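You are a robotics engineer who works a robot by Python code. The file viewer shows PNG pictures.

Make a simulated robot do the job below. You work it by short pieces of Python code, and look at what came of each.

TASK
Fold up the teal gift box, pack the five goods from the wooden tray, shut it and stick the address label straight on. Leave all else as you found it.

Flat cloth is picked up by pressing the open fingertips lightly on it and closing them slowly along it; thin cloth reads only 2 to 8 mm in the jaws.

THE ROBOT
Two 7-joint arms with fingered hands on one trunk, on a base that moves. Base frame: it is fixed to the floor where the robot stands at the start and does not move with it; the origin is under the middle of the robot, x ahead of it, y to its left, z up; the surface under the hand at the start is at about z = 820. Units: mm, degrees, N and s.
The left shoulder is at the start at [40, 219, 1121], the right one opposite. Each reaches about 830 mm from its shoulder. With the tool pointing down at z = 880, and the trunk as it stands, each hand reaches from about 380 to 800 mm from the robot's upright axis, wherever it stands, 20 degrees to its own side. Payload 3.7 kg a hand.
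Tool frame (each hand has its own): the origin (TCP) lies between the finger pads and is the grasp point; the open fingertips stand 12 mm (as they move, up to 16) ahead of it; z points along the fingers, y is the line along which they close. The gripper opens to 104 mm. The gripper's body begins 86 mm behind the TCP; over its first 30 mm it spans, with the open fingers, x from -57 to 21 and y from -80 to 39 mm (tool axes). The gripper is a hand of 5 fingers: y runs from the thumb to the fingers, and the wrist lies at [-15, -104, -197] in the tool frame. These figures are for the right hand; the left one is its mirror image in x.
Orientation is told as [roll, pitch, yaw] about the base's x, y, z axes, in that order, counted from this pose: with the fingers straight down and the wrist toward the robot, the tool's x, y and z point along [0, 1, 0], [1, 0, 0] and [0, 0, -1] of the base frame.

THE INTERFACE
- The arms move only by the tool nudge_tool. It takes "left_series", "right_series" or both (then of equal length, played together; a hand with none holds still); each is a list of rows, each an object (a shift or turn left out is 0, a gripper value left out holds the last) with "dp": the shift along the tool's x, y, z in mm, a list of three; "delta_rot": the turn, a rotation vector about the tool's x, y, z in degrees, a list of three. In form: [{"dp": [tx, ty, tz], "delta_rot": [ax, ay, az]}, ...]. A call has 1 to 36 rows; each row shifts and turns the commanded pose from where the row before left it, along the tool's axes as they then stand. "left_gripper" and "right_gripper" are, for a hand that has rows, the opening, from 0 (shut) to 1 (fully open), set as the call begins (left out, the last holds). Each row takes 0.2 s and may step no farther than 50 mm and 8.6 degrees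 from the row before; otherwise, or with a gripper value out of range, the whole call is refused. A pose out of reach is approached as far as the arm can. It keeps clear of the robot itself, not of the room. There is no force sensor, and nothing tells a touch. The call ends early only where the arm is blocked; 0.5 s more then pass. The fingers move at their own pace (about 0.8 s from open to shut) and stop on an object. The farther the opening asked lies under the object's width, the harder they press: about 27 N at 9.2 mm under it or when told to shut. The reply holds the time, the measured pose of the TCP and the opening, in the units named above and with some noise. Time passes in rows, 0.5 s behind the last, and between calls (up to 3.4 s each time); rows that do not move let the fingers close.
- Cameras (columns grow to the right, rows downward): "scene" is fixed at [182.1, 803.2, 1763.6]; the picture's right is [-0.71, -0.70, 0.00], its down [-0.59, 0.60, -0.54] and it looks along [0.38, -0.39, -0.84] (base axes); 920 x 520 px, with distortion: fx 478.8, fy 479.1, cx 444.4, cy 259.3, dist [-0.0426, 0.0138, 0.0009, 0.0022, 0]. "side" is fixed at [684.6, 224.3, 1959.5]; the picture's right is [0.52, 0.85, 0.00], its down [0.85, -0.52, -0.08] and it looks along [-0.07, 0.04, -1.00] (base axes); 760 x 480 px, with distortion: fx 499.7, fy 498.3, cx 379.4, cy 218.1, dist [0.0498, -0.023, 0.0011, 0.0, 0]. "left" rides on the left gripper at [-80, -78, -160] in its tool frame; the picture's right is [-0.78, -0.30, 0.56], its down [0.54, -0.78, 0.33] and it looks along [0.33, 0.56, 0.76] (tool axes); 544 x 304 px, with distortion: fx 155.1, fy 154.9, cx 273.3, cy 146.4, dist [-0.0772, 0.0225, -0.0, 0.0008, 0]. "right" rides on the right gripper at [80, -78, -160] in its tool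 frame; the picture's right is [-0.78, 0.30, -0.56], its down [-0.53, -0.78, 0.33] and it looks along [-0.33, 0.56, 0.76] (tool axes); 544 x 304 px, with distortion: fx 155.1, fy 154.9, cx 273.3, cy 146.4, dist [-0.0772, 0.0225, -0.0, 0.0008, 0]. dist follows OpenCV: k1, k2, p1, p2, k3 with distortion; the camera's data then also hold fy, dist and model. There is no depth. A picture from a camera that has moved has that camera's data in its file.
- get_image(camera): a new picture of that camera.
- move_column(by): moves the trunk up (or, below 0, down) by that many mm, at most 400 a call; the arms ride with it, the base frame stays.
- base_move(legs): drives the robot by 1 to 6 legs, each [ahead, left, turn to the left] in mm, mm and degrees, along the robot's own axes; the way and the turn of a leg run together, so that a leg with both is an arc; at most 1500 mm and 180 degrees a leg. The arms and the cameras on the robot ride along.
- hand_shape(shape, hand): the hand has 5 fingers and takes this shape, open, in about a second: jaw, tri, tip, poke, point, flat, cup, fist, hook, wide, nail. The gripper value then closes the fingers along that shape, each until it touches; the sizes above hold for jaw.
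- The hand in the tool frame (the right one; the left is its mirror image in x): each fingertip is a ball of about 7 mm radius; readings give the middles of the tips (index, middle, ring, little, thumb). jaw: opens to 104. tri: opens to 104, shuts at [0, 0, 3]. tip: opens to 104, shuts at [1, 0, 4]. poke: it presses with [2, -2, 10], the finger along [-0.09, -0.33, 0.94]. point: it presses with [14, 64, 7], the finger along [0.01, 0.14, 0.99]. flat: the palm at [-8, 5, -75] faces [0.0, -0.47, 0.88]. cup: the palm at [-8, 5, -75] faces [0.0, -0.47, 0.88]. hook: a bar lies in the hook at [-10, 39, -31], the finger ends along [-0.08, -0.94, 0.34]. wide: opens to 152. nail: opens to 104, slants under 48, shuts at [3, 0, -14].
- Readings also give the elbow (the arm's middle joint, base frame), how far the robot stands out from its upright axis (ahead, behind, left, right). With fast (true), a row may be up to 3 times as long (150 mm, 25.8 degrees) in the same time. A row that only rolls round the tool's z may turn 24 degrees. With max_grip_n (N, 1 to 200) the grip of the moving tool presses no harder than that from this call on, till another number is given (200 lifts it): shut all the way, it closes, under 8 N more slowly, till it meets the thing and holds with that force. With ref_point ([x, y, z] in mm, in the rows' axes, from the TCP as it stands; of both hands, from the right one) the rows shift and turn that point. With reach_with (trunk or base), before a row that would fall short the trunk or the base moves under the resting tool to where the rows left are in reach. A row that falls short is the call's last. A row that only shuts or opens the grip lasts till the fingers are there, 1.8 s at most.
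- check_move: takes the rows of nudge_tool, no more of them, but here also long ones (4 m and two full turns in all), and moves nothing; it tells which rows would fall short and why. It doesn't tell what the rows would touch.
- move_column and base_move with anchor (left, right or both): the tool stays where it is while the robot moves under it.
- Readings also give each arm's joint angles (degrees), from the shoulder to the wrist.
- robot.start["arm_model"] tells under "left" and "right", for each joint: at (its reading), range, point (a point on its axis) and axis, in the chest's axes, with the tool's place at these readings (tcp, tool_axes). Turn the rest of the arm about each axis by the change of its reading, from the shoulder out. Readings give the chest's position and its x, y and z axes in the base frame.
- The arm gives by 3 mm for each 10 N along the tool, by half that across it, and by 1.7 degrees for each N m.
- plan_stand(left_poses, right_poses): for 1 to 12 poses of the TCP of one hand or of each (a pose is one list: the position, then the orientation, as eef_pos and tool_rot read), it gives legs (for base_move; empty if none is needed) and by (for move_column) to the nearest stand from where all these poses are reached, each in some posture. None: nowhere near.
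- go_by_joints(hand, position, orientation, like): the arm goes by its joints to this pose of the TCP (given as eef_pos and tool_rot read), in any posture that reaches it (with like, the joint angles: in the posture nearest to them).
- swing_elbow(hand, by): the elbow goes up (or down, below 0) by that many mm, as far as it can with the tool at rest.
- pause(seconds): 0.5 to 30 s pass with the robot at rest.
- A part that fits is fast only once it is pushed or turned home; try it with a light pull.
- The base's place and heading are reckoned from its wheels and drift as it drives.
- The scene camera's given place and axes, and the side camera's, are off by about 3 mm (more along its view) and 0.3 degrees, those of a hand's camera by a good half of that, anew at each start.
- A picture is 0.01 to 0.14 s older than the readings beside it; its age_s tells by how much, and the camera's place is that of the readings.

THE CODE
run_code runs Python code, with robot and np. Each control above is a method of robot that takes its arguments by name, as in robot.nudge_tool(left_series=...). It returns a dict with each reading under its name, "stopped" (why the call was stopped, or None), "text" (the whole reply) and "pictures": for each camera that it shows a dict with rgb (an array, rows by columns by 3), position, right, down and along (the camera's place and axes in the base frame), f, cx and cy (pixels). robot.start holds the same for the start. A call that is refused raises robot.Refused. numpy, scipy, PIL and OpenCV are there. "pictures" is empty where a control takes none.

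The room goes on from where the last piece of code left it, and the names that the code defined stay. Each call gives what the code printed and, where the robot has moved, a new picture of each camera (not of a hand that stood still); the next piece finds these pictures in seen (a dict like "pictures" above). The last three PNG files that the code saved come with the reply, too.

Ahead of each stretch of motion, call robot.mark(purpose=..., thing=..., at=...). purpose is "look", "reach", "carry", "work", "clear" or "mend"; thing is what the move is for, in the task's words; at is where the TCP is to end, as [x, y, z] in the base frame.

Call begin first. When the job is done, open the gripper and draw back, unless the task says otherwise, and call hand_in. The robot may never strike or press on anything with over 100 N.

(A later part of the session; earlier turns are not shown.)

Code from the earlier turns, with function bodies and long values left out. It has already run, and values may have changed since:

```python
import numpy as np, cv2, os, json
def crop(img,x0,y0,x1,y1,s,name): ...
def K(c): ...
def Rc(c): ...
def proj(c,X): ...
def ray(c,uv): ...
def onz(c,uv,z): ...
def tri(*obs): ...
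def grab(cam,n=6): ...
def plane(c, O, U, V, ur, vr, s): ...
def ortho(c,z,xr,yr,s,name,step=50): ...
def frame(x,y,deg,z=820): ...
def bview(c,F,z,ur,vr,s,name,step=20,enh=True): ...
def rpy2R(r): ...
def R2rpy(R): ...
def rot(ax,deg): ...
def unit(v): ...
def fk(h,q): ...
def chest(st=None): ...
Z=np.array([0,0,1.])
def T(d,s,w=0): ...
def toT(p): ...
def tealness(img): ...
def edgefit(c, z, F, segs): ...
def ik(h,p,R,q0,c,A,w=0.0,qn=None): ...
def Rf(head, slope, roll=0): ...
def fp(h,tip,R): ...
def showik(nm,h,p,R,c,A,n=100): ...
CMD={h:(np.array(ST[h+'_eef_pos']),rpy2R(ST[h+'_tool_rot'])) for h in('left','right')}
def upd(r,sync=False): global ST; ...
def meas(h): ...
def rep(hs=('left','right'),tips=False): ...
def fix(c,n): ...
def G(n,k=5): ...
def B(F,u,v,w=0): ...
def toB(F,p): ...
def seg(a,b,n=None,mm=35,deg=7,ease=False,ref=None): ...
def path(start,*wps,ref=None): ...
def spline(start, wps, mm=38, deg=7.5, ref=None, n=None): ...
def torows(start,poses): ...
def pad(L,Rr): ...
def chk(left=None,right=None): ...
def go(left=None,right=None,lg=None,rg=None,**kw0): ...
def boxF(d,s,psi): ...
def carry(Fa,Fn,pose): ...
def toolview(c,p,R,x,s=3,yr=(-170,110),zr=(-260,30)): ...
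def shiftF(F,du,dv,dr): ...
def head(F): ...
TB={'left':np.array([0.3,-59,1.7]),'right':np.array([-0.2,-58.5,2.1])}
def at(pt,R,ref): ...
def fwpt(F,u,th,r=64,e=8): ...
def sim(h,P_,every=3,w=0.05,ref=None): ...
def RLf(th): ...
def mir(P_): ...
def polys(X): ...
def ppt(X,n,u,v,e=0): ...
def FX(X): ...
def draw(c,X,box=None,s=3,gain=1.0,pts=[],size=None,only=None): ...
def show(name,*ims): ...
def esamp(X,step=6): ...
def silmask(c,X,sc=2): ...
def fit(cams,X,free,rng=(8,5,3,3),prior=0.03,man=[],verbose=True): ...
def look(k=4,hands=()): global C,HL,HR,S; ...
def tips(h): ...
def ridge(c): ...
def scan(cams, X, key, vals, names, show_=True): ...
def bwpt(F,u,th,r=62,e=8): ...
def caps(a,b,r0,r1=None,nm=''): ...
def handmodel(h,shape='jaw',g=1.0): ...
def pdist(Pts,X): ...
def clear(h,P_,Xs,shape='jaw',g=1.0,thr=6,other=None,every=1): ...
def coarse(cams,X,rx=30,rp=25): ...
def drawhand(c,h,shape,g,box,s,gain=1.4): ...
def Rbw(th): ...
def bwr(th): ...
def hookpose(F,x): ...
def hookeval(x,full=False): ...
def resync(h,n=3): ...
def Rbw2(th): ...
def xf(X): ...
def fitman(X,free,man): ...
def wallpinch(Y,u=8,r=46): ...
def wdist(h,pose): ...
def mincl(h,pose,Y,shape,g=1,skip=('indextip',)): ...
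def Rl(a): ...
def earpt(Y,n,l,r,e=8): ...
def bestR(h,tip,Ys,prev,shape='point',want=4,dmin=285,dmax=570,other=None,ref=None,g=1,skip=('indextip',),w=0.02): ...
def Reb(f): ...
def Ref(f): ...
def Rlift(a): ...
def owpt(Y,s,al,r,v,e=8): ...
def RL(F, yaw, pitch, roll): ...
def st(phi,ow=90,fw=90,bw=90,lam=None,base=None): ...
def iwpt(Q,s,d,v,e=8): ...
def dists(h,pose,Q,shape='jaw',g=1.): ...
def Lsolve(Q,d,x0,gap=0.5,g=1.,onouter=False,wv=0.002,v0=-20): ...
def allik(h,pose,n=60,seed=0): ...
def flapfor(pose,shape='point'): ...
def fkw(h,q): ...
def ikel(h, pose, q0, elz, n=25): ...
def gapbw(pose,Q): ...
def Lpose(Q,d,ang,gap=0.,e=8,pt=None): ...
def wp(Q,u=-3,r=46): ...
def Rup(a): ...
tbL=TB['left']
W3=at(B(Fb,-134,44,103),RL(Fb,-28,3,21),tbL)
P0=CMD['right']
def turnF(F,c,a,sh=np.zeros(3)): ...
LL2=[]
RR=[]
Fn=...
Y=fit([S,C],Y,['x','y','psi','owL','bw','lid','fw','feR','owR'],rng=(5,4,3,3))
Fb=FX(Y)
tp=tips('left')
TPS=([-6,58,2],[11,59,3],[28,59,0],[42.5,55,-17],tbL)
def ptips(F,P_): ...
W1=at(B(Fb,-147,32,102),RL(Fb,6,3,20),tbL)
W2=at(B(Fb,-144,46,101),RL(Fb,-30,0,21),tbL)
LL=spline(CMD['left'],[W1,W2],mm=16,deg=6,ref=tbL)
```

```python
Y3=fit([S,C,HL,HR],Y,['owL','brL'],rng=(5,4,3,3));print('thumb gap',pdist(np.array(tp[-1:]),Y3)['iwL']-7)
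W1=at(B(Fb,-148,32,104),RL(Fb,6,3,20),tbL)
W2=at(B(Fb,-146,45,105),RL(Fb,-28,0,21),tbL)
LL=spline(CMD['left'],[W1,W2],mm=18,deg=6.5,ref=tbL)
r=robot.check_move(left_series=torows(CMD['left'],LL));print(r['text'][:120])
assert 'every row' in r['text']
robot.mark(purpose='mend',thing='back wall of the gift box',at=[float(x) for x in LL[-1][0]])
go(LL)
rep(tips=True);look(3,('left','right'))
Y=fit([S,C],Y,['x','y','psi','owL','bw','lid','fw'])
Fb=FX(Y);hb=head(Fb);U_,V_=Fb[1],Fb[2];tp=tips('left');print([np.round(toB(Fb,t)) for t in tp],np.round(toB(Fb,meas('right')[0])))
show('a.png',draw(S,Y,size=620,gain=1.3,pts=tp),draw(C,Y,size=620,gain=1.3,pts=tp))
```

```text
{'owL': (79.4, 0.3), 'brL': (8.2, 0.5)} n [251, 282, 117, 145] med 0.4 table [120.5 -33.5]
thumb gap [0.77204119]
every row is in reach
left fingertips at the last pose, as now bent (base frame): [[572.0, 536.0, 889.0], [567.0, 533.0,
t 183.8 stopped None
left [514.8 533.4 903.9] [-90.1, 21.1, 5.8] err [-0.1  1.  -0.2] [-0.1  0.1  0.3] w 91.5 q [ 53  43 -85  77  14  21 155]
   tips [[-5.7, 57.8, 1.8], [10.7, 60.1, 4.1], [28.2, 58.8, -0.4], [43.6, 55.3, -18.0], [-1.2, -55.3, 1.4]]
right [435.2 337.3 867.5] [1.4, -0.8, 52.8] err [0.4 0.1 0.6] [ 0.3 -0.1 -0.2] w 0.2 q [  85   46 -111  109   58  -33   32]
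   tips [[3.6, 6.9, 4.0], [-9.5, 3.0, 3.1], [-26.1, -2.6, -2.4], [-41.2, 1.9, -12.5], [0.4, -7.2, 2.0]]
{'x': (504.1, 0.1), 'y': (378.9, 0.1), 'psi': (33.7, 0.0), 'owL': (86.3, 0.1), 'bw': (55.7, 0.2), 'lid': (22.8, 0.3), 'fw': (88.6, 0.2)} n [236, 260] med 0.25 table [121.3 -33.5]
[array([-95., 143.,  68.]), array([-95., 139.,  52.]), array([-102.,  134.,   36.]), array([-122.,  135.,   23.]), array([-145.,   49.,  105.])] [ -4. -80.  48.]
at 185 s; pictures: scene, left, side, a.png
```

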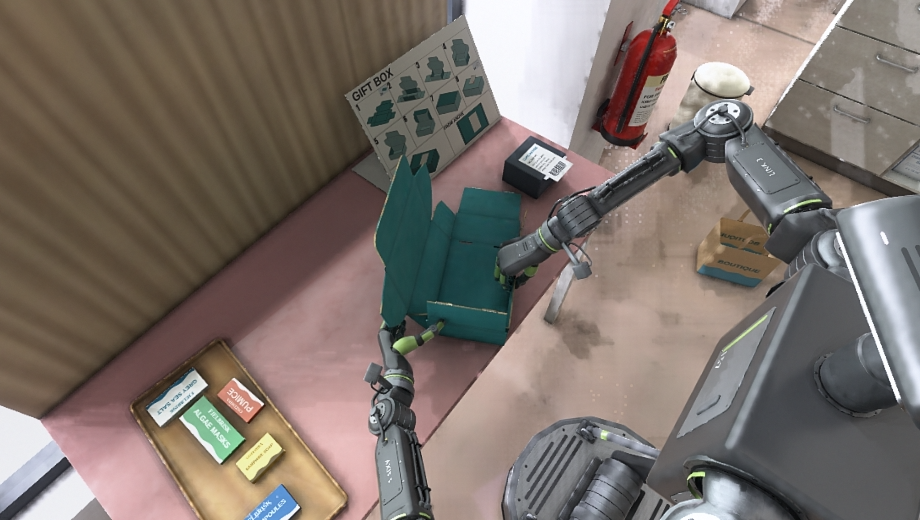

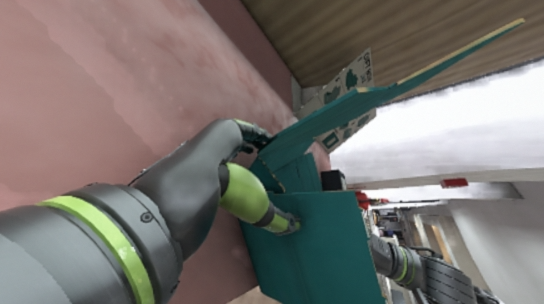

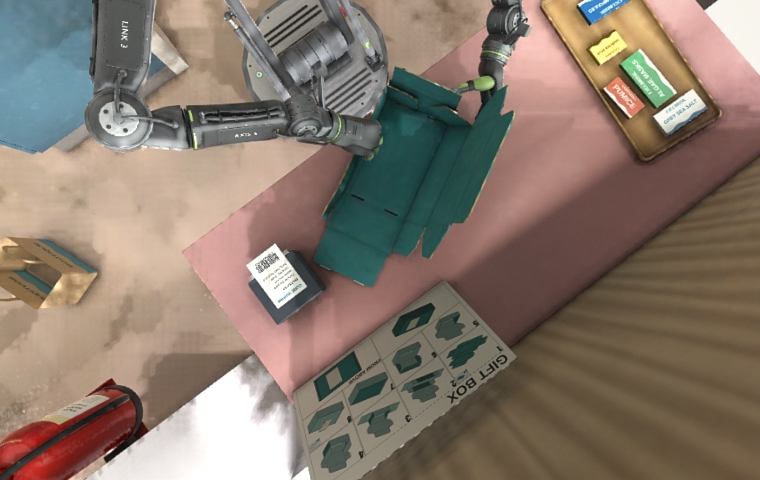

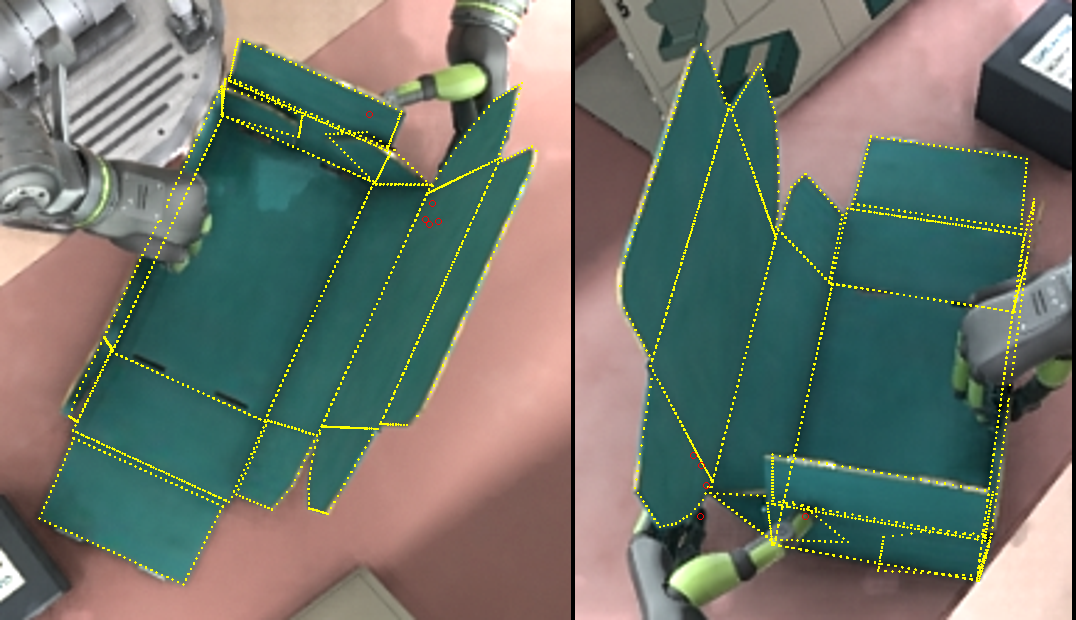

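```python
Q=st(8,88,89,90,base=Y);Q['lid']=3
PA=Lpose(Q,20,(-25,2,16),gap=0);ptips(Fb,PA)
LA=seg(CMD['left'],PA,ref=tbL,n=6)
pc=np.r_[meas('right')[0][:2],820]
LB=[carry(Fb,turnF(Fb,pc,a),PA) for a in(2.5,5,7.5,10)]
Qs=[]
for t in np.linspace(0,1,7)[1:]:
    bw=55.7+34.3*t;q=st(8,81+7*t,89,bw,base=Y);q['lid']=min(23,93-bw);Qs.append(q)
clear('left',LA,Qs,'jaw',1,thr=3)
LL=LA+LB
r=robot.check_move(left_series=torows(CMD['left'],LL));print(r['text'][:120])
assert 'every row' in r['text']
robot.mark(purpose='work',thing='back wall of the gift box',at=[float(x) for x in LL[-1][0]])
go(LL)
rep(tips=True);look(3,('left','right'))
Fn=turnF(Fb,pc,9);Y={**Q,'x':Fn[0][0],'y':Fn[0][1],'psi':head(Fn)}
Y=coarse([S,C],Y,6,4)
Y=fit([S,C],Y,['x','y','psi','owL','brL','bw','lid','fw'])
Fb=FX(Y);hb=head(Fb);U_,V_=Fb[1],Fb[2];tp=tips('left');print([np.round(toB(Fb,t)) for t in tp],np.round(toB(Fb,meas('right')[0])))
show('a.png',draw(S,Y,size=620,gain=1.3,pts=tp),draw(C,Y,size=620,gain=1.3,pts=tp))
```

```text
[(-85, 93, 83), (-87, 89, 67), (-92, 86, 51), (-111, 86, 38), (-133, -11, 110)]
l 0 thumbtip-iwL -0
l 1 thumbtip-iwL -0
l 2 thumbtip-iwL -0
l 3 thumbtip-iwL -0
l 4 thumbtip-iwL -0
l 5 ringtip-bw -0; thumbtip-iwL -0
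every row is in reach
left fingertips at the last pose, as now bent (base frame): [[505.0, 516.0, 903.0], [502.0, 514.0,
t 189.9 stopped None
left [449.4 501.2 913.7] [-87.9, 16.1, 19.4] err [ 0.5  2.2 -0.1] [-0.   0.1  0.1] w 91.5 q [ 18  42 -48 104   8  -8 135]
   tips [[-5.1, 50.7, 5.1], [10.9, 59.2, 4.3], [28.2, 58.8, -0.4], [43.6, 55.3, -18.0], [-0.2, -56.5, 1.1]]
right [434.9 336.3 866.5] [1.3, -0.7, 53.0] err [ 0.1 -0.9 -0.4] [ 0.2 -0.1  0. ] w 0.2 q [  85   46 -111  109   59  -33   31]
   tips [[7.0, 5.2, 2.6], [-11.0, 2.6, 4.8], [-26.5, 0.2, -1.9], [-41.2, 1.9, -12.5], [-0.5, -7.2, 1.7]]
{'x': (500.6, 0.2), 'y': (396.7, 0.2), 'psi': (44.5, 0.0), 'owL': (88.6, 7.7), 'brL': (4.3, 14.8), 'bw': (91.3, 0.1), 'lid': (2.3, 0.1), 'fw': (83.6, 0.2)} n [354, 312] med 0.24 table [119.7 -15.5]
[array([-84.,  80.,  84.]), array([-84.,  84.,  67.]), array([-91.,  81.,  50.]), array([-111.,   82.,   37.]), array([-132.,  -13.,  110.])] [ -3. -89.  46.]
at 192 s; pictures: scene, left, side, a.png
```

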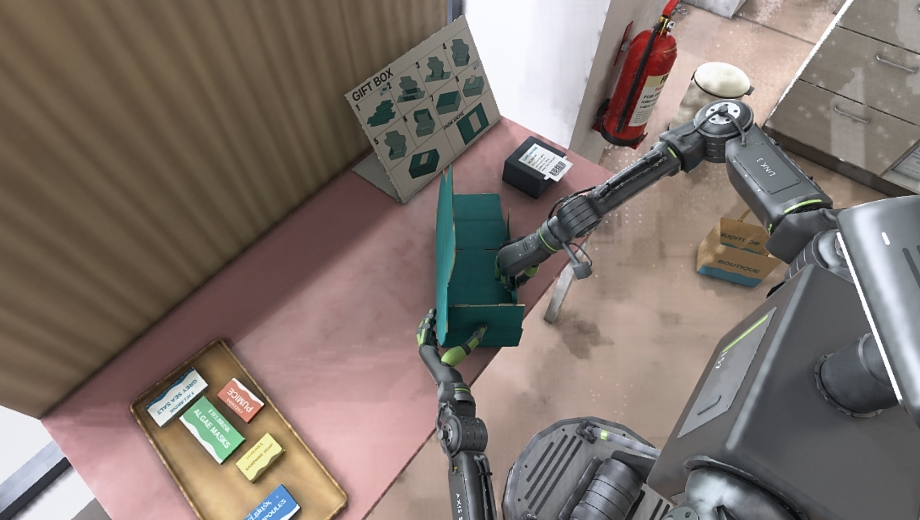

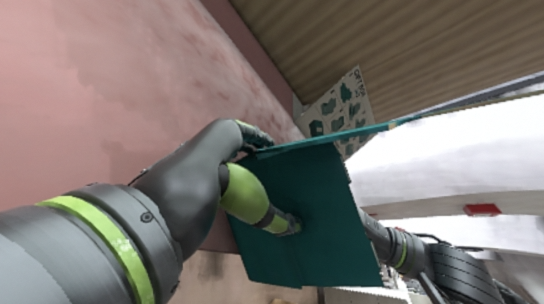

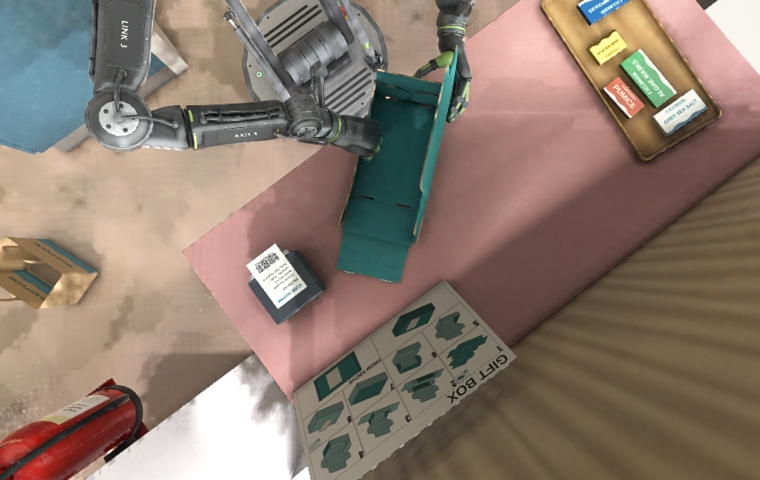

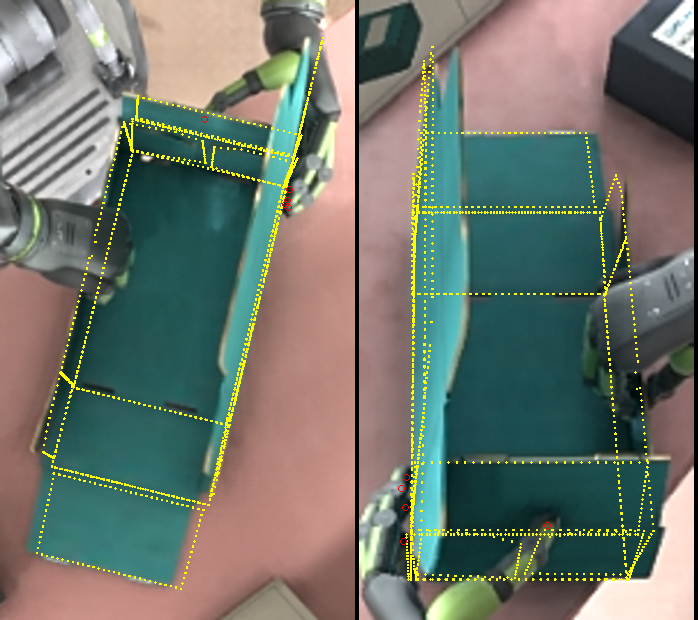

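```python
O=B(Fb,0,-11,0);Y.update(x=O[0],y=O[1],psi=44.3,fw=90,bw=90,lid=4,owL=88,brL=4,iwL=4)
Y=fit([S,C],Y,['x','y','psi','bw','lid','fw','owL'],rng=(5,4,3,3))
Fb=FX(Y);hb=head(Fb);U_,V_=Fb[1],Fb[2];tp=tips('left');print([np.round(toB(Fb,t)) for t in tp],np.round(toB(Fb,meas('right')[0])))
show('a.png',draw(S,Y,size=700,gain=1.3,pts=tp),draw(C,Y,size=700,gain=1.3,pts=tp))
show('b.png',draw(HL,Y,box=[200,90,420,300],size=650,gain=1.6,pts=tp),draw(HR,Y,box=[150,0,390,220],size=650,gain=1.6,pts=tp))
```

```text
{'x': (491.5, 0.2), 'y': (388.0, 0.2), 'psi': (45.0, 0.0), 'bw': (82.7, 0.1), 'lid': (15.0, 0.2), 'fw': (91.9, 0.2), 'owL': (89.2, 0.1)} n [226, 249] med 0.17 table [109.8 -23.2]
[array([-83.,  93.,  84.]), array([-83.,  97.,  67.]), array([-90.,  95.,  50.]), array([-110.,   96.,   37.]), array([-132.,    1.,  110.])] [ -3. -77.  46.]
at 192 s; pictures: a.png, b.png
```

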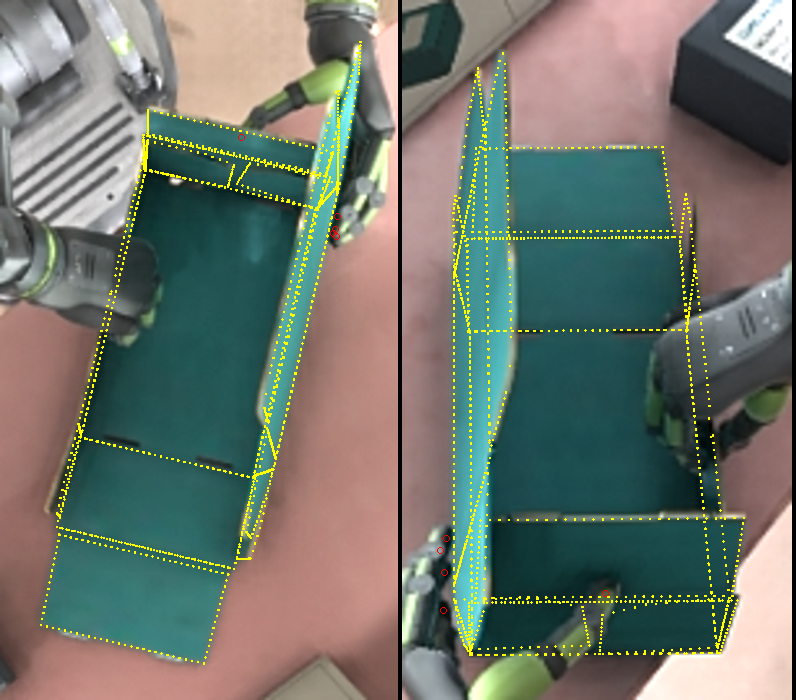

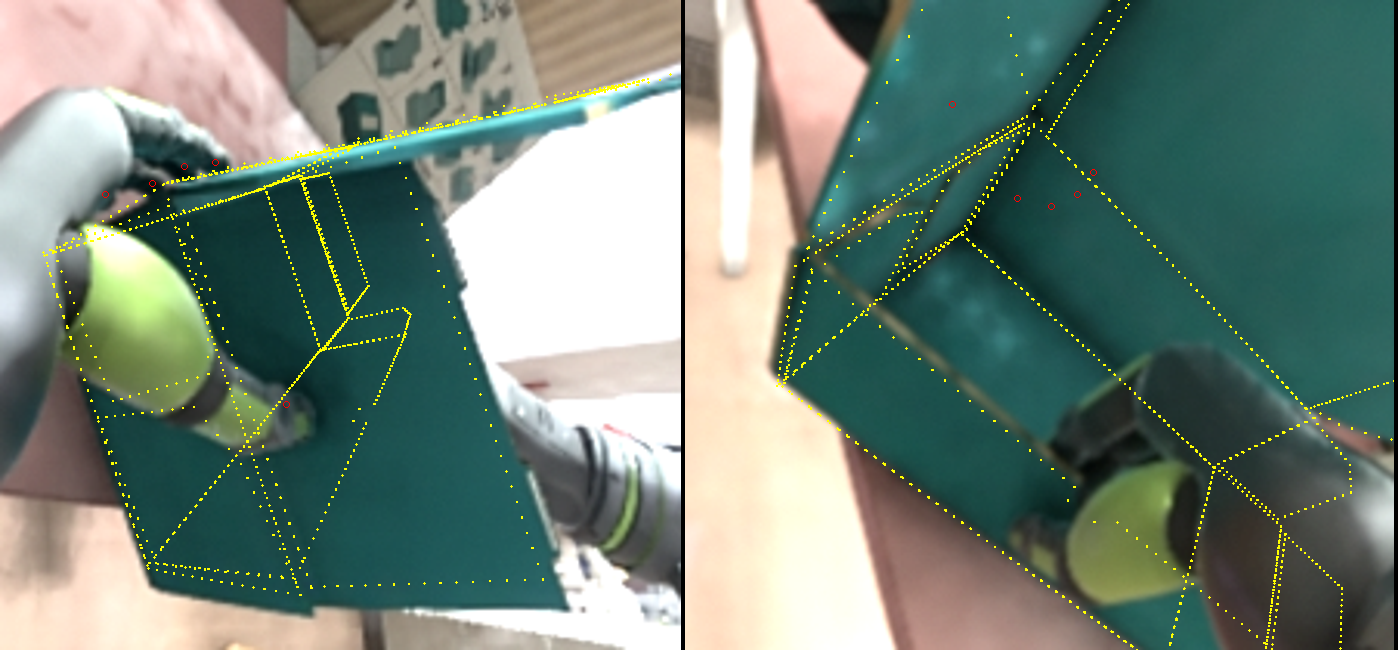

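```python
Y0=dict(Y);LL=[];Qs=[]
for phi,t in zip((14,24,36,48,60,72,84,94),np.linspace(0,1,9)[1:]):
    Q=st(phi,90,90,90,base=Y0);Qs.append(Q)
    LL.append(Lpose(Q,21,(-24+6*t,2+8*t,16),gap=max(1,6*(1-3*t)),e=8))
for P_ in LL:ptips(Fb,P_)
P0=CMD['right'];RR=[carry(Fb,turnF(Fb,np.r_[P0[0][:2],820],-6*min(1,(i+1)/4)),P0) for i in range(len(LL))]
clear('left',LL,Qs,'jaw',1,thr=3,other=(RR,'jaw',0));clear('right',RR,Qs,'jaw',0,thr=3) if 0 else None
D,nm,W,A=dists('right',RR[-1],Qs[-1],g=0);print('R-panel',D['iwL'].min())
robot.mark(purpose='work',thing='left inner wall of the gift box',at=[float(x) for x in LL[-1][0]])
go(LL,RR)
rep(tips=True);look(3,('left','right'))
Y=fit([S,C],Qs[-1],['x','y','psi','bw','lid','fw'],rng=(6,4,3,3))
Fb=FX(Y);hb=head(Fb);U_,V_=Fb[1],Fb[2];tp=tips('left');print([np.round(toB(Fb,t)) for t in tp],np.round(toB(Fb,meas('right')[0])))
show('a.png',draw(S,Y,size=700,gain=1.3,pts=tp),draw(C,Y,size=700,gain=1.3,pts=tp))
show('b.png',draw(HL,Y,box=[200,90,420,300],size=650,gain=1.6,pts=tp),draw(HR,Y,box=[150,0,390,220],size=650,gain=1.6,pts=tp))
```

```text
[(-82, 96, 85), (-84, 93, 68), (-89, 90, 52), (-108, 90, 40), (-126, -9, 111)]
[(-80, 94, 85), (-81, 90, 69), (-87, 88, 52), (-106, 87, 41), (-122, -12, 111)]
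[(-76, 93, 84), (-78, 90, 68), (-84, 87, 52), (-104, 87, 40), (-117, -14, 110)]
[(-73, 93, 82), (-75, 90, 66), (-81, 87, 50), (-101, 86, 39), (-112, -14, 108)]
[(-71, 93, 80), (-73, 90, 63), (-79, 87, 47), (-99, 86, 36), (-107, -15, 106)]
[(-69, 93, 76), (-71, 90, 59), (-78, 87, 44), (-98, 86, 33), (-103, -16, 102)]
[(-67, 93, 72), (-70, 90, 55), (-77, 87, 39), (-97, 86, 29), (-100, -17, 98)]
[(-67, 93, 68), (-70, 90, 51), (-77, 87, 36), (-98, 86, 26), (-99, -17, 94)]
l 0 thumbtip-iwL -0
l 1 ringtip-bw 2; thumbtip-iwL -0
l 2 ringtip-bw 1; thumbtip-iwL -0
l 3 ringtip-bw 1; palm-sfL 2; thumbtip-iwL -0
l 4 ringtip-bw 1; palm-sfL 0; thumbtip-iwL 0
l 5 ringtip-bw 1; palm-sfL -0; thumbtip-iwL 0
l 6 ringtip-bw 1; palm-sfL 1; thumbtip-iwL 0
l 7 ringtip-bw 1; palm-sfL 2; thumb-brL 0; thumb-iwL 0
R-panel 16.512961492716723
t 193.8 stopped None
left [457.9 479.3 903.3] [-80.2, 15.9, 29.5] err [-0.4  3.9  5.1] [-0.6 -0.2 -0.2] w 93.5 q [ 15  33 -44 109  -1 -27 134]
   tips [[-6.2, 50.3, 5.4], [10.9, 59.2, 4.3], [28.2, 58.8, -0.4], [42.5, 55.8, -18.8], [-4.5, -58.2, 1.5]]
right [435.8 332.9 864.7] [0.9, -0.4, 46.9] err [ 1.  -4.3 -2.2] [-0.3 -0.2 -0.1] w 0.2 q [  84   47 -110  111   51  -37   43]
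   tips [[6.1, 3.1, 2.2], [-11.0, 3.3, 3.1], [-25.4, 1.5, -2.2], [-42.3, 1.5, -11.9], [-1.5, -9.8, 2.8]]
{'x': (500.1, 0.2), 'y': (386.1, 0.2), 'psi': (42.1, 0.1), 'bw': (92.1, 0.1), 'lid': (28.4, 0.2), 'fw': (86.0, 0.2)} n [266, 260] med 0.39 table [118.1 -26. ]
[array([-80.,  78.,  75.]), array([-83.,  83.,  56.]), array([-92.,  80.,  41.]), array([-113.,   79.,   31.]), array([-107.,  -23.,  103.])] [ -4. -83.  45.]
at 195 s; pictures: scene, right, left, side, a.png, b.png
```

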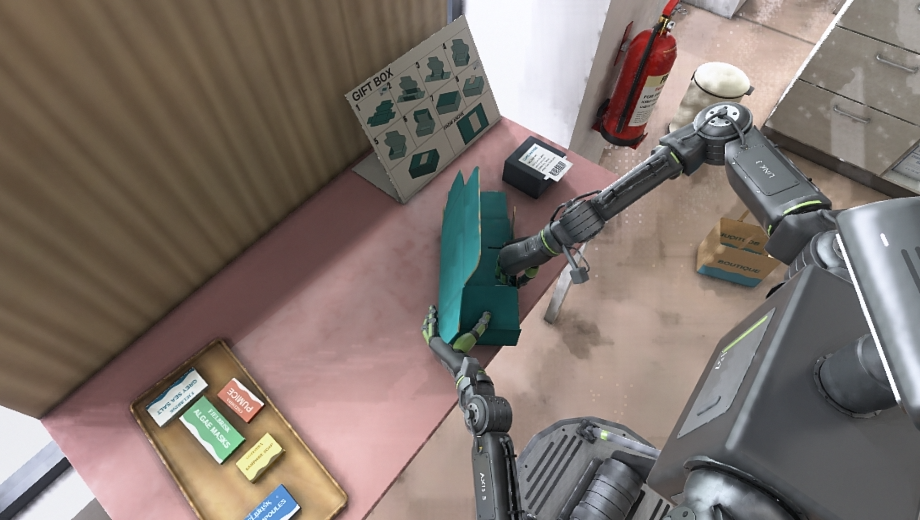

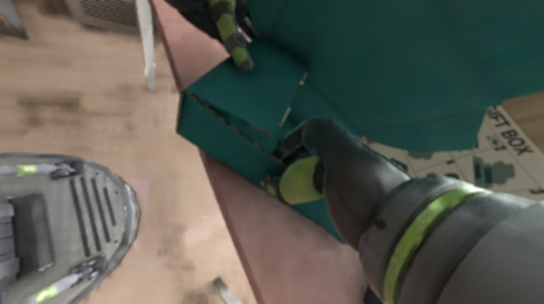

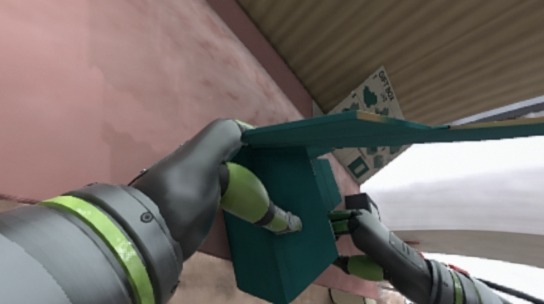

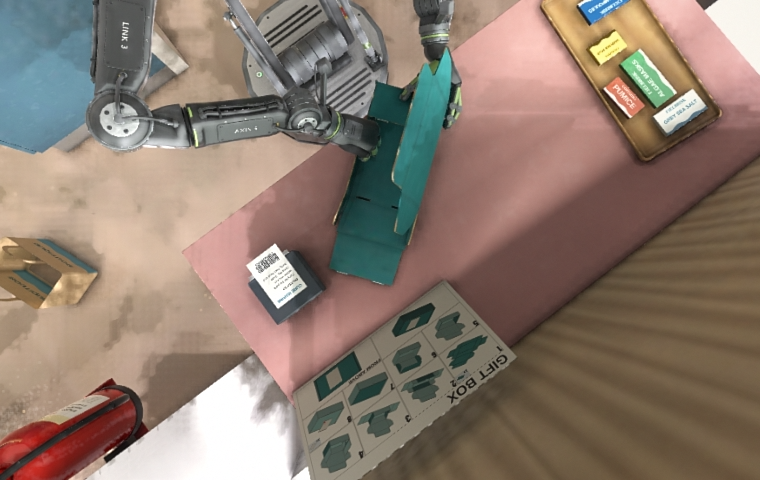

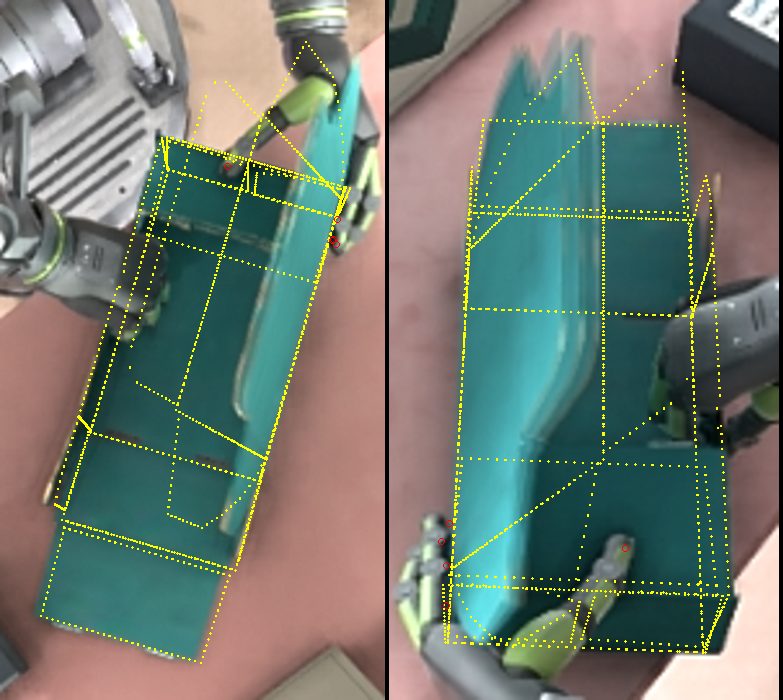

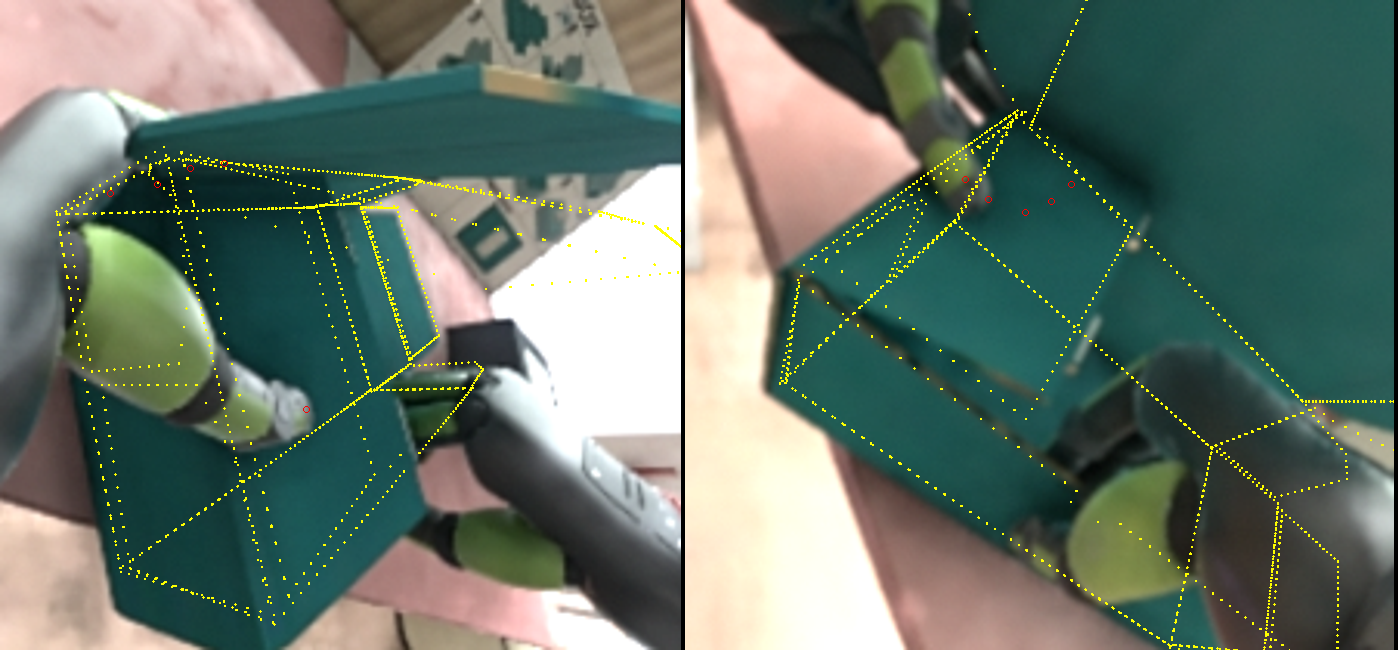

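```python
look(3,('left','right'))
Y.update(lid=10,bw=90,brL=38,iwL=38,fw=90)
Y=fit([S,C],Y,['x','y','psi','bw','lid','fw'],rng=(10,6,4,3,3))
Fb=FX(Y);hb=head(Fb);U_,V_=Fb[1],Fb[2];tp=tips('left');print([np.round(toB(Fb,t)) for t in tp],np.round(toB(Fb,meas('right')[0])))
show('a.png',draw(S,Y,size=700,gain=1.3,pts=tp),draw(C,Y,size=700,gain=1.3,pts=tp))
show('b.png',draw(HL,Y,box=[200,90,420,304],size=650,gain=1.8,only=[]),draw(HR,Y,box=[150,0,390,220],size=650,gain=1.8,only=[]))
```

```text
{'x': (500.5, 0.1), 'y': (387.9, 0.1), 'psi': (42.2, 0.0), 'bw': (92.0, 0.1), 'lid': (15.3, 0.1), 'fw': (86.0, 0.2)} n [313, 299] med 0.33 table [118.6 -24.2]
[array([-79.,  77.,  75.]), array([-82.,  82.,  56.]), array([-91.,  79.,  41.]), array([-112.,   77.,   31.]), array([-106.,  -24.,  103.])] [ -3. -85.  45.]
at 199 s; pictures: a.png, b.png
```

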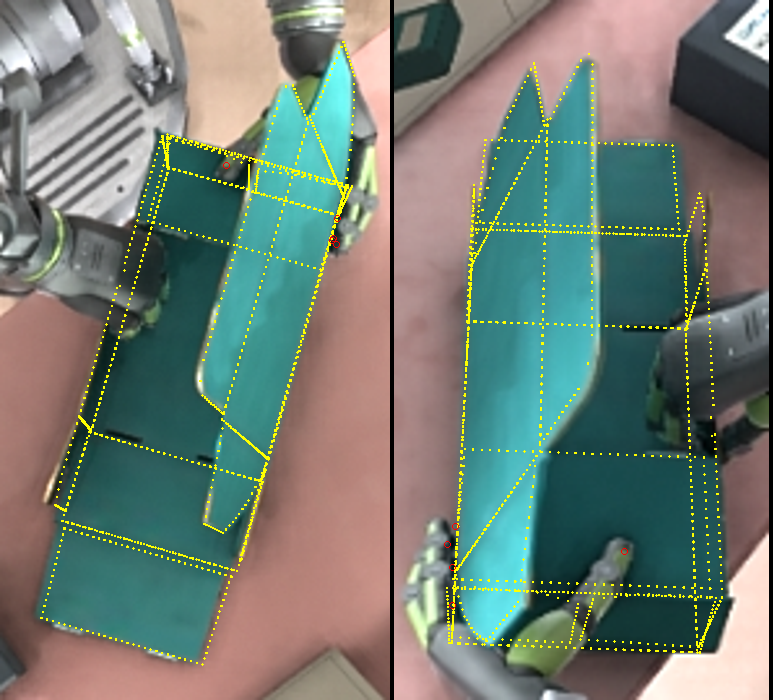

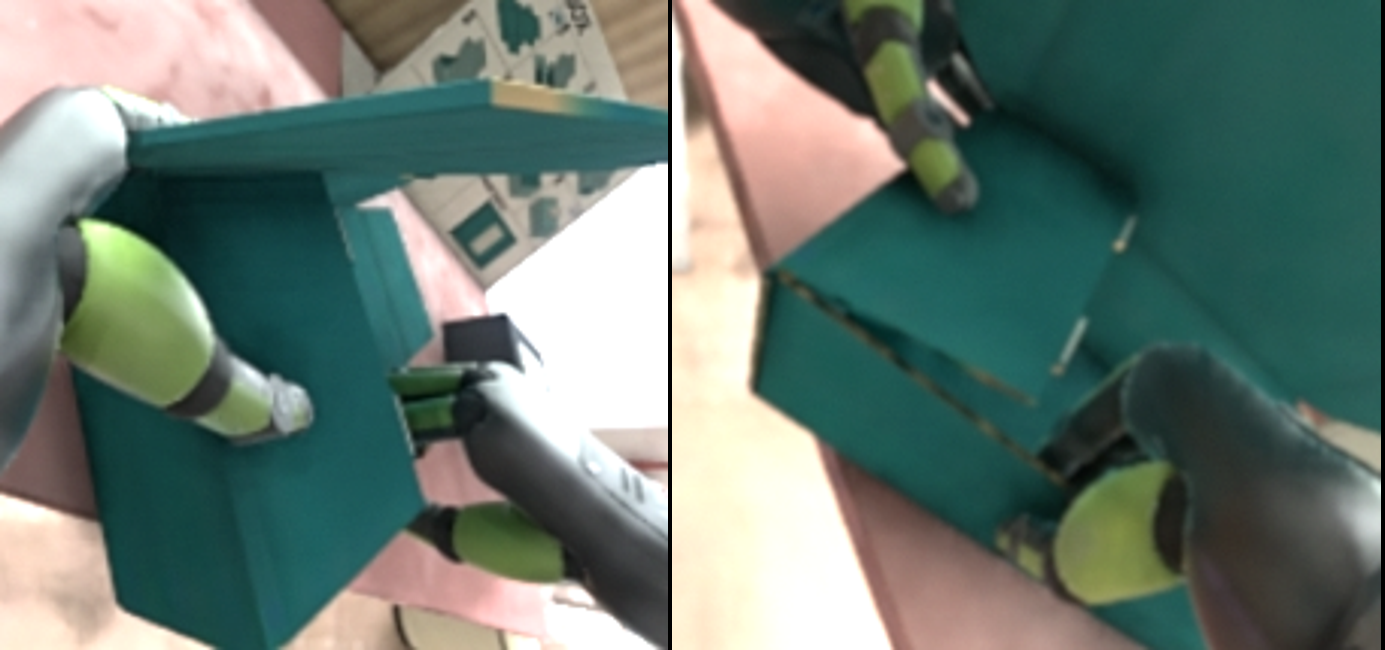

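```python
O=B(Fb,0,-6,0);Y.update(x=O[0],y=O[1],bw=88,lid=18,fw=90)
Y=fit([S,C],Y,['x','y','psi','bw','lid','fw'],rng=(3,3,3))
Fb=FX(Y);hb=head(Fb);U_,V_=Fb[1],Fb[2];tp=tips('left');print([np.round(toB(Fb,t)) for t in tp],np.round(toB(Fb,meas('right')[0])),[np.round(toB(Fb,t)) for t in tips('right')])
show('a.png',draw(S,Y,size=700,gain=1.3,pts=tp),draw(C,Y,size=700,gain=1.3,pts=tp))
show('b.png',draw(HL,Y,box=[200,90,420,304],size=650,gain=1.8),draw(HR,Y,box=[150,0,390,220],size=650,gain=1.8))
```

```text
{'x': (494.3, 0.2), 'y': (382.6, 0.2), 'psi': (42.8, 0.0), 'bw': (86.4, 0.1), 'lid': (21.0, 0.2), 'fw': (91.5, 0.2)} n [221, 252] med 0.21 table [111.9 -28.9]
[array([-78.,  86.,  75.]), array([-81.,  91.,  56.]), array([-90.,  88.,  41.]), array([-111.,   87.,   31.]), array([-106.,  -15.,  103.])] [ -3. -77.  45.] [array([-10., -74.,  43.]), array([  7., -73.,  41.]), array([ 22., -73.,  47.]), array([ 39., -72.,  56.]), array([ -1., -86.,  42.])]
at 199 s; pictures: a.png, b.png
```

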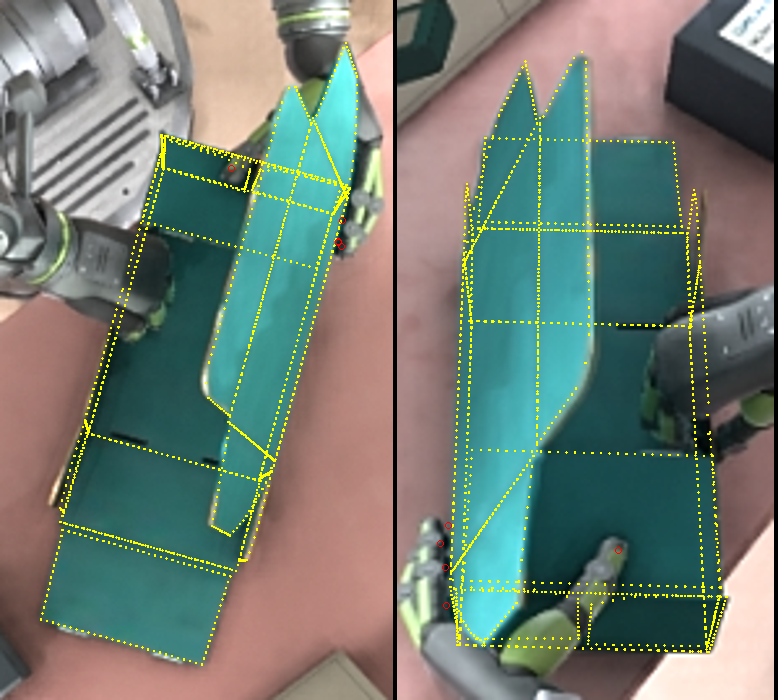

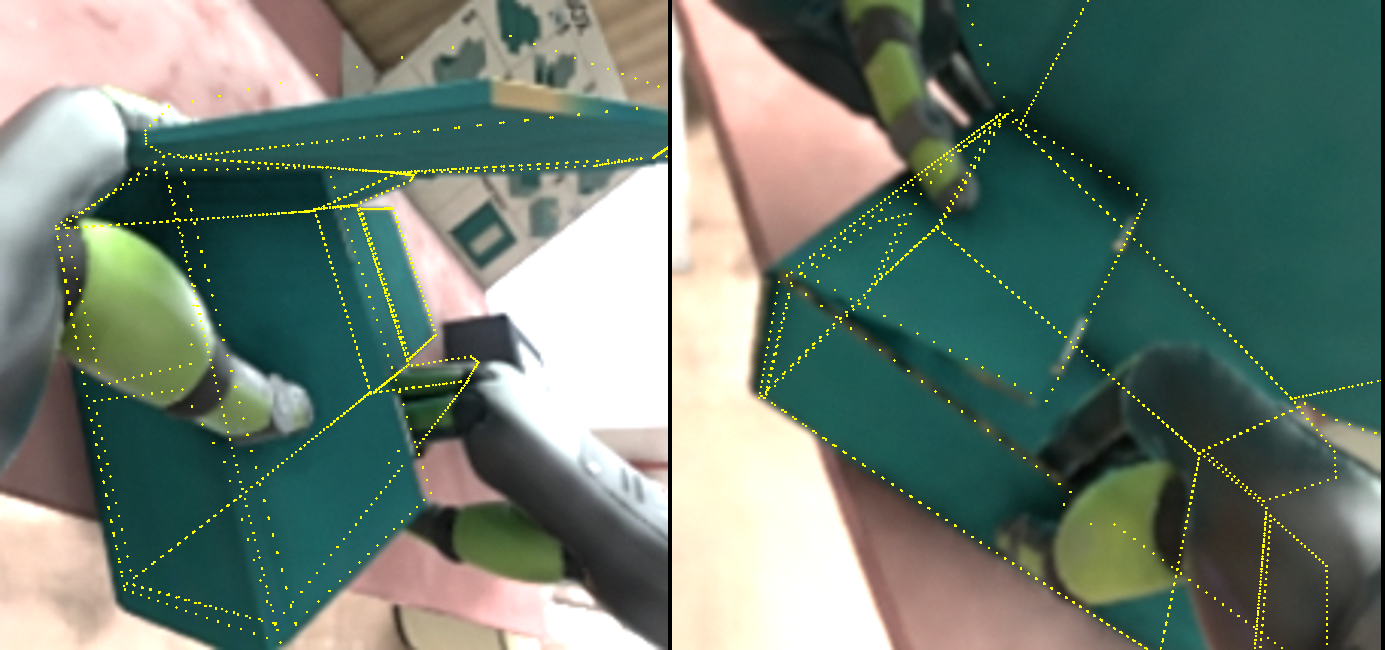

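```python
def RRf(F,pitch,roll=0,yaw=0):
    U,V=F[1],F[2];return rot(Z,yaw)@rot(V,roll)@rot(U,pitch)@np.c_[-U,V,-Z]
gR=0.6;AR,nmR=handmodel('right','jaw',gR);ixR=AR[nmR=='indextip'][0,:3];thR=AR[nmR=='thumbtip'][0,:3];print(ixR,thR)
def Rpose(F,uw,pitch,roll=0,vt=-88.):
    R=RRf(F,pitch,roll);p=B(F,uw[0],0,uw[1])-R@ixR;p=p+F[2]*(vt-toB(F,p+R@thR)[1]);return p,R
Y0=dict(Y)
def st2(phi): return {**Y0,'brL':phi/2,'iwL':phi/2,'owL':90,'fw':88.5,'feL':89,'beL':89,'lid':21 if phi<85 else 32}
def uw(phi,d,e=8): q=toB(Fb,iwpt(st2(phi),-1,d,0,e));return q[0],q[2]
RA=spline(CMD['right'],[Rpose(Fb,(-6,80),16,0,-100),Rpose(Fb,(-16,119),35,0,-91),Rpose(Fb,(-58,120),35,0,-88.5)],mm=18,deg=7,ref=thR)
RB=[];Qs=[st2(78)]*len(RA)
for phi in(82,90,98,106,114,122):
    t=(phi-78)/44;RB.append(Rpose(Fb,uw(phi,58-8*t),35-12*t,4*t,-88));Qs.append(st2(phi))
RR=RA+RB
for p,R in RR:print(np.round(toB(Fb,p+R@ixR)),np.round(toB(Fb,p+R@thR)))
clear('right',RR,Qs,'jaw',[.15,.4]+[gR]*30,thr=5,other=([meas('left')],'jaw',1))
sim('right',RR,every=3,w=0)
```

```text
[ 6.         38.4         7.30422607] [  0.         -38.6          6.20422607]
[-10. -30.  57.] [  -1. -107.   49.]
[ -7. -26.  73.] [   1. -102.   56.]
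[ -7. -26.  87.] [ -1. -99.  63.]
[-10. -26. 102.] [ -4. -96.  70.]
[-14. -27. 115.] [ -8. -93.  75.]
[-25. -25. 120.] [-19. -89.  76.]
[-41. -25. 120.] [-35. -88.  77.]
[-58. -25. 120.] [-52. -88.  77.]
[-65. -23. 103.] [-59. -88.  61.]
[-64. -22.  95.] [-59. -88.  56.]
[-65. -20.  87.] [-60. -88.  50.]
[-67. -19.  80.] [-62. -88.  45.]
[-69. -18.  73.] [-65. -88.  41.]
[-73. -17.  66.] [-69. -88.  37.]
r 0 thumbtip-fw -3
r 1 thumbtip-fw 4
r 4 thumbtip-fw 5
r 5 thumbtip-fw 1
r 6 thumbtip-fw 0
r 7 thumbtip-fw 1
r 8 thumbtip-fw 0; middletip-iwL -3
r 9 thumbtip-fw 1; middletip-iwL -1
r 10 thumbtip-fw 1; indextip-iwL -0
r 11 thumbtip-fw 1; indextip-iwL 0
r 12 thumbtip-fw 1; indextip-iwL 0
r 13 thumbtip-fw 1; indextip-iwL 0; index-HAND 19
0 [  81   49 -107  113   41  -36   49] 0.0 elbow [-154. -410.  342.] pt [ 55. -69.  59.]
3 [ 63  57 -92 121   7 -32  69] 0.0 elbow [-204. -438.  298.] pt [ 58. -64.  92.]
6 [ 50  56 -83 125 -14 -33  78] 0.0 elbow [-222. -433.  260.] pt [ 43. -37. 104.]
9 [ 49  52 -85 124 -12 -37  76] 0.0 elbow [-210. -419.  247.] pt [ 30. -17.  81.]
12 [ 55  49 -89 121  -1 -39  73] 0.0 elbow [-191. -409.  255.] pt [ 29. -11.  63.]
13 [ 56  48 -90 121   3 -39  72] 0.0 elbow [-184. -405.  258.] pt [28. -8. 58.]
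at 199 s; pictures: none, as the robot has not moved
```

```python
robot.mark(purpose='work',thing='left inner wall of the gift box',at=[float(x) for x in RR[-1][0]])
go(right=RR,rg=gR)
rep(tips=True);look(3,('left','right'))
Y=fit([S,C],Qs[-1],['x','y','psi','bw','lid','fw'],rng=(6,4,3,3))
Fb=FX(Y);hb=head(Fb);U_,V_=Fb[1],Fb[2];tp=tips('left');tr=tips('right');print([np.round(toB(Fb,t)) for t in tp],[np.round(toB(Fb,t)) for t in tr])
show('a.png',draw(S,Y,size=700,gain=1.3,pts=tp),draw(C,Y,size=700,gain=1.3,pts=tp))
show('b.png',draw(HL,Y,box=[200,90,420,304],size=650,gain=1.8),draw(HR,Y,box=[170,60,410,280],size=650,gain=1.8))
```

```text
t 202.0 stopped None
left [457.4 476.5 897.8] [-79.6, 15.6, 30.0] err [-0.9  1.1 -0.4] [ 0.1 -0.1  0.1] w 100.0 q [ 14  32 -44 108  -2 -27 134]
   tips [[-6.5, 59.0, 3.1], [10.9, 59.2, 4.3], [28.2, 58.8, -0.4], [40.7, 48.5, -15.5], [-0.3, -58.5, 2.5]]
right [409.6 393.3 880.5] [4.3, -23.3, 41.1] err [ 1.2 -1.3  3. ] [ 0.2 -0.3  0. ] w 60.6 q [ 54  49 -89 121   3 -39  70]
   tips [[5.5, 39.2, 3.5], [-10.9, 38.2, 3.6], [-27.8, 32.0, 0.3], [-42.0, 34.8, -11.8], [-0.9, -37.3, 2.9]]
{'x': (503.9, 0.2), 'y': (379.0, 0.2), 'psi': (48.8, 0.1), 'bw': (86.1, 0.1), 'lid': (27.0, 0.3), 'fw': (93.6, 0.2)} n [243, 175] med 0.36 table [121.1 -33.4]
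[array([-76.,  97.,  68.]), array([-80.,  93.,  51.]), array([-89.,  91.,  35.]), array([-109.,   85.,   29.]), array([-115.,  -11.,   93.])] [array([-81., -14.,  73.]), array([-65., -16.,  72.]), array([-49., -25.,  71.]), array([-34., -29.,  82.]), array([-84., -84.,  43.])]
at 202 s; pictures: scene, right, left, side, a.png, b.png
```

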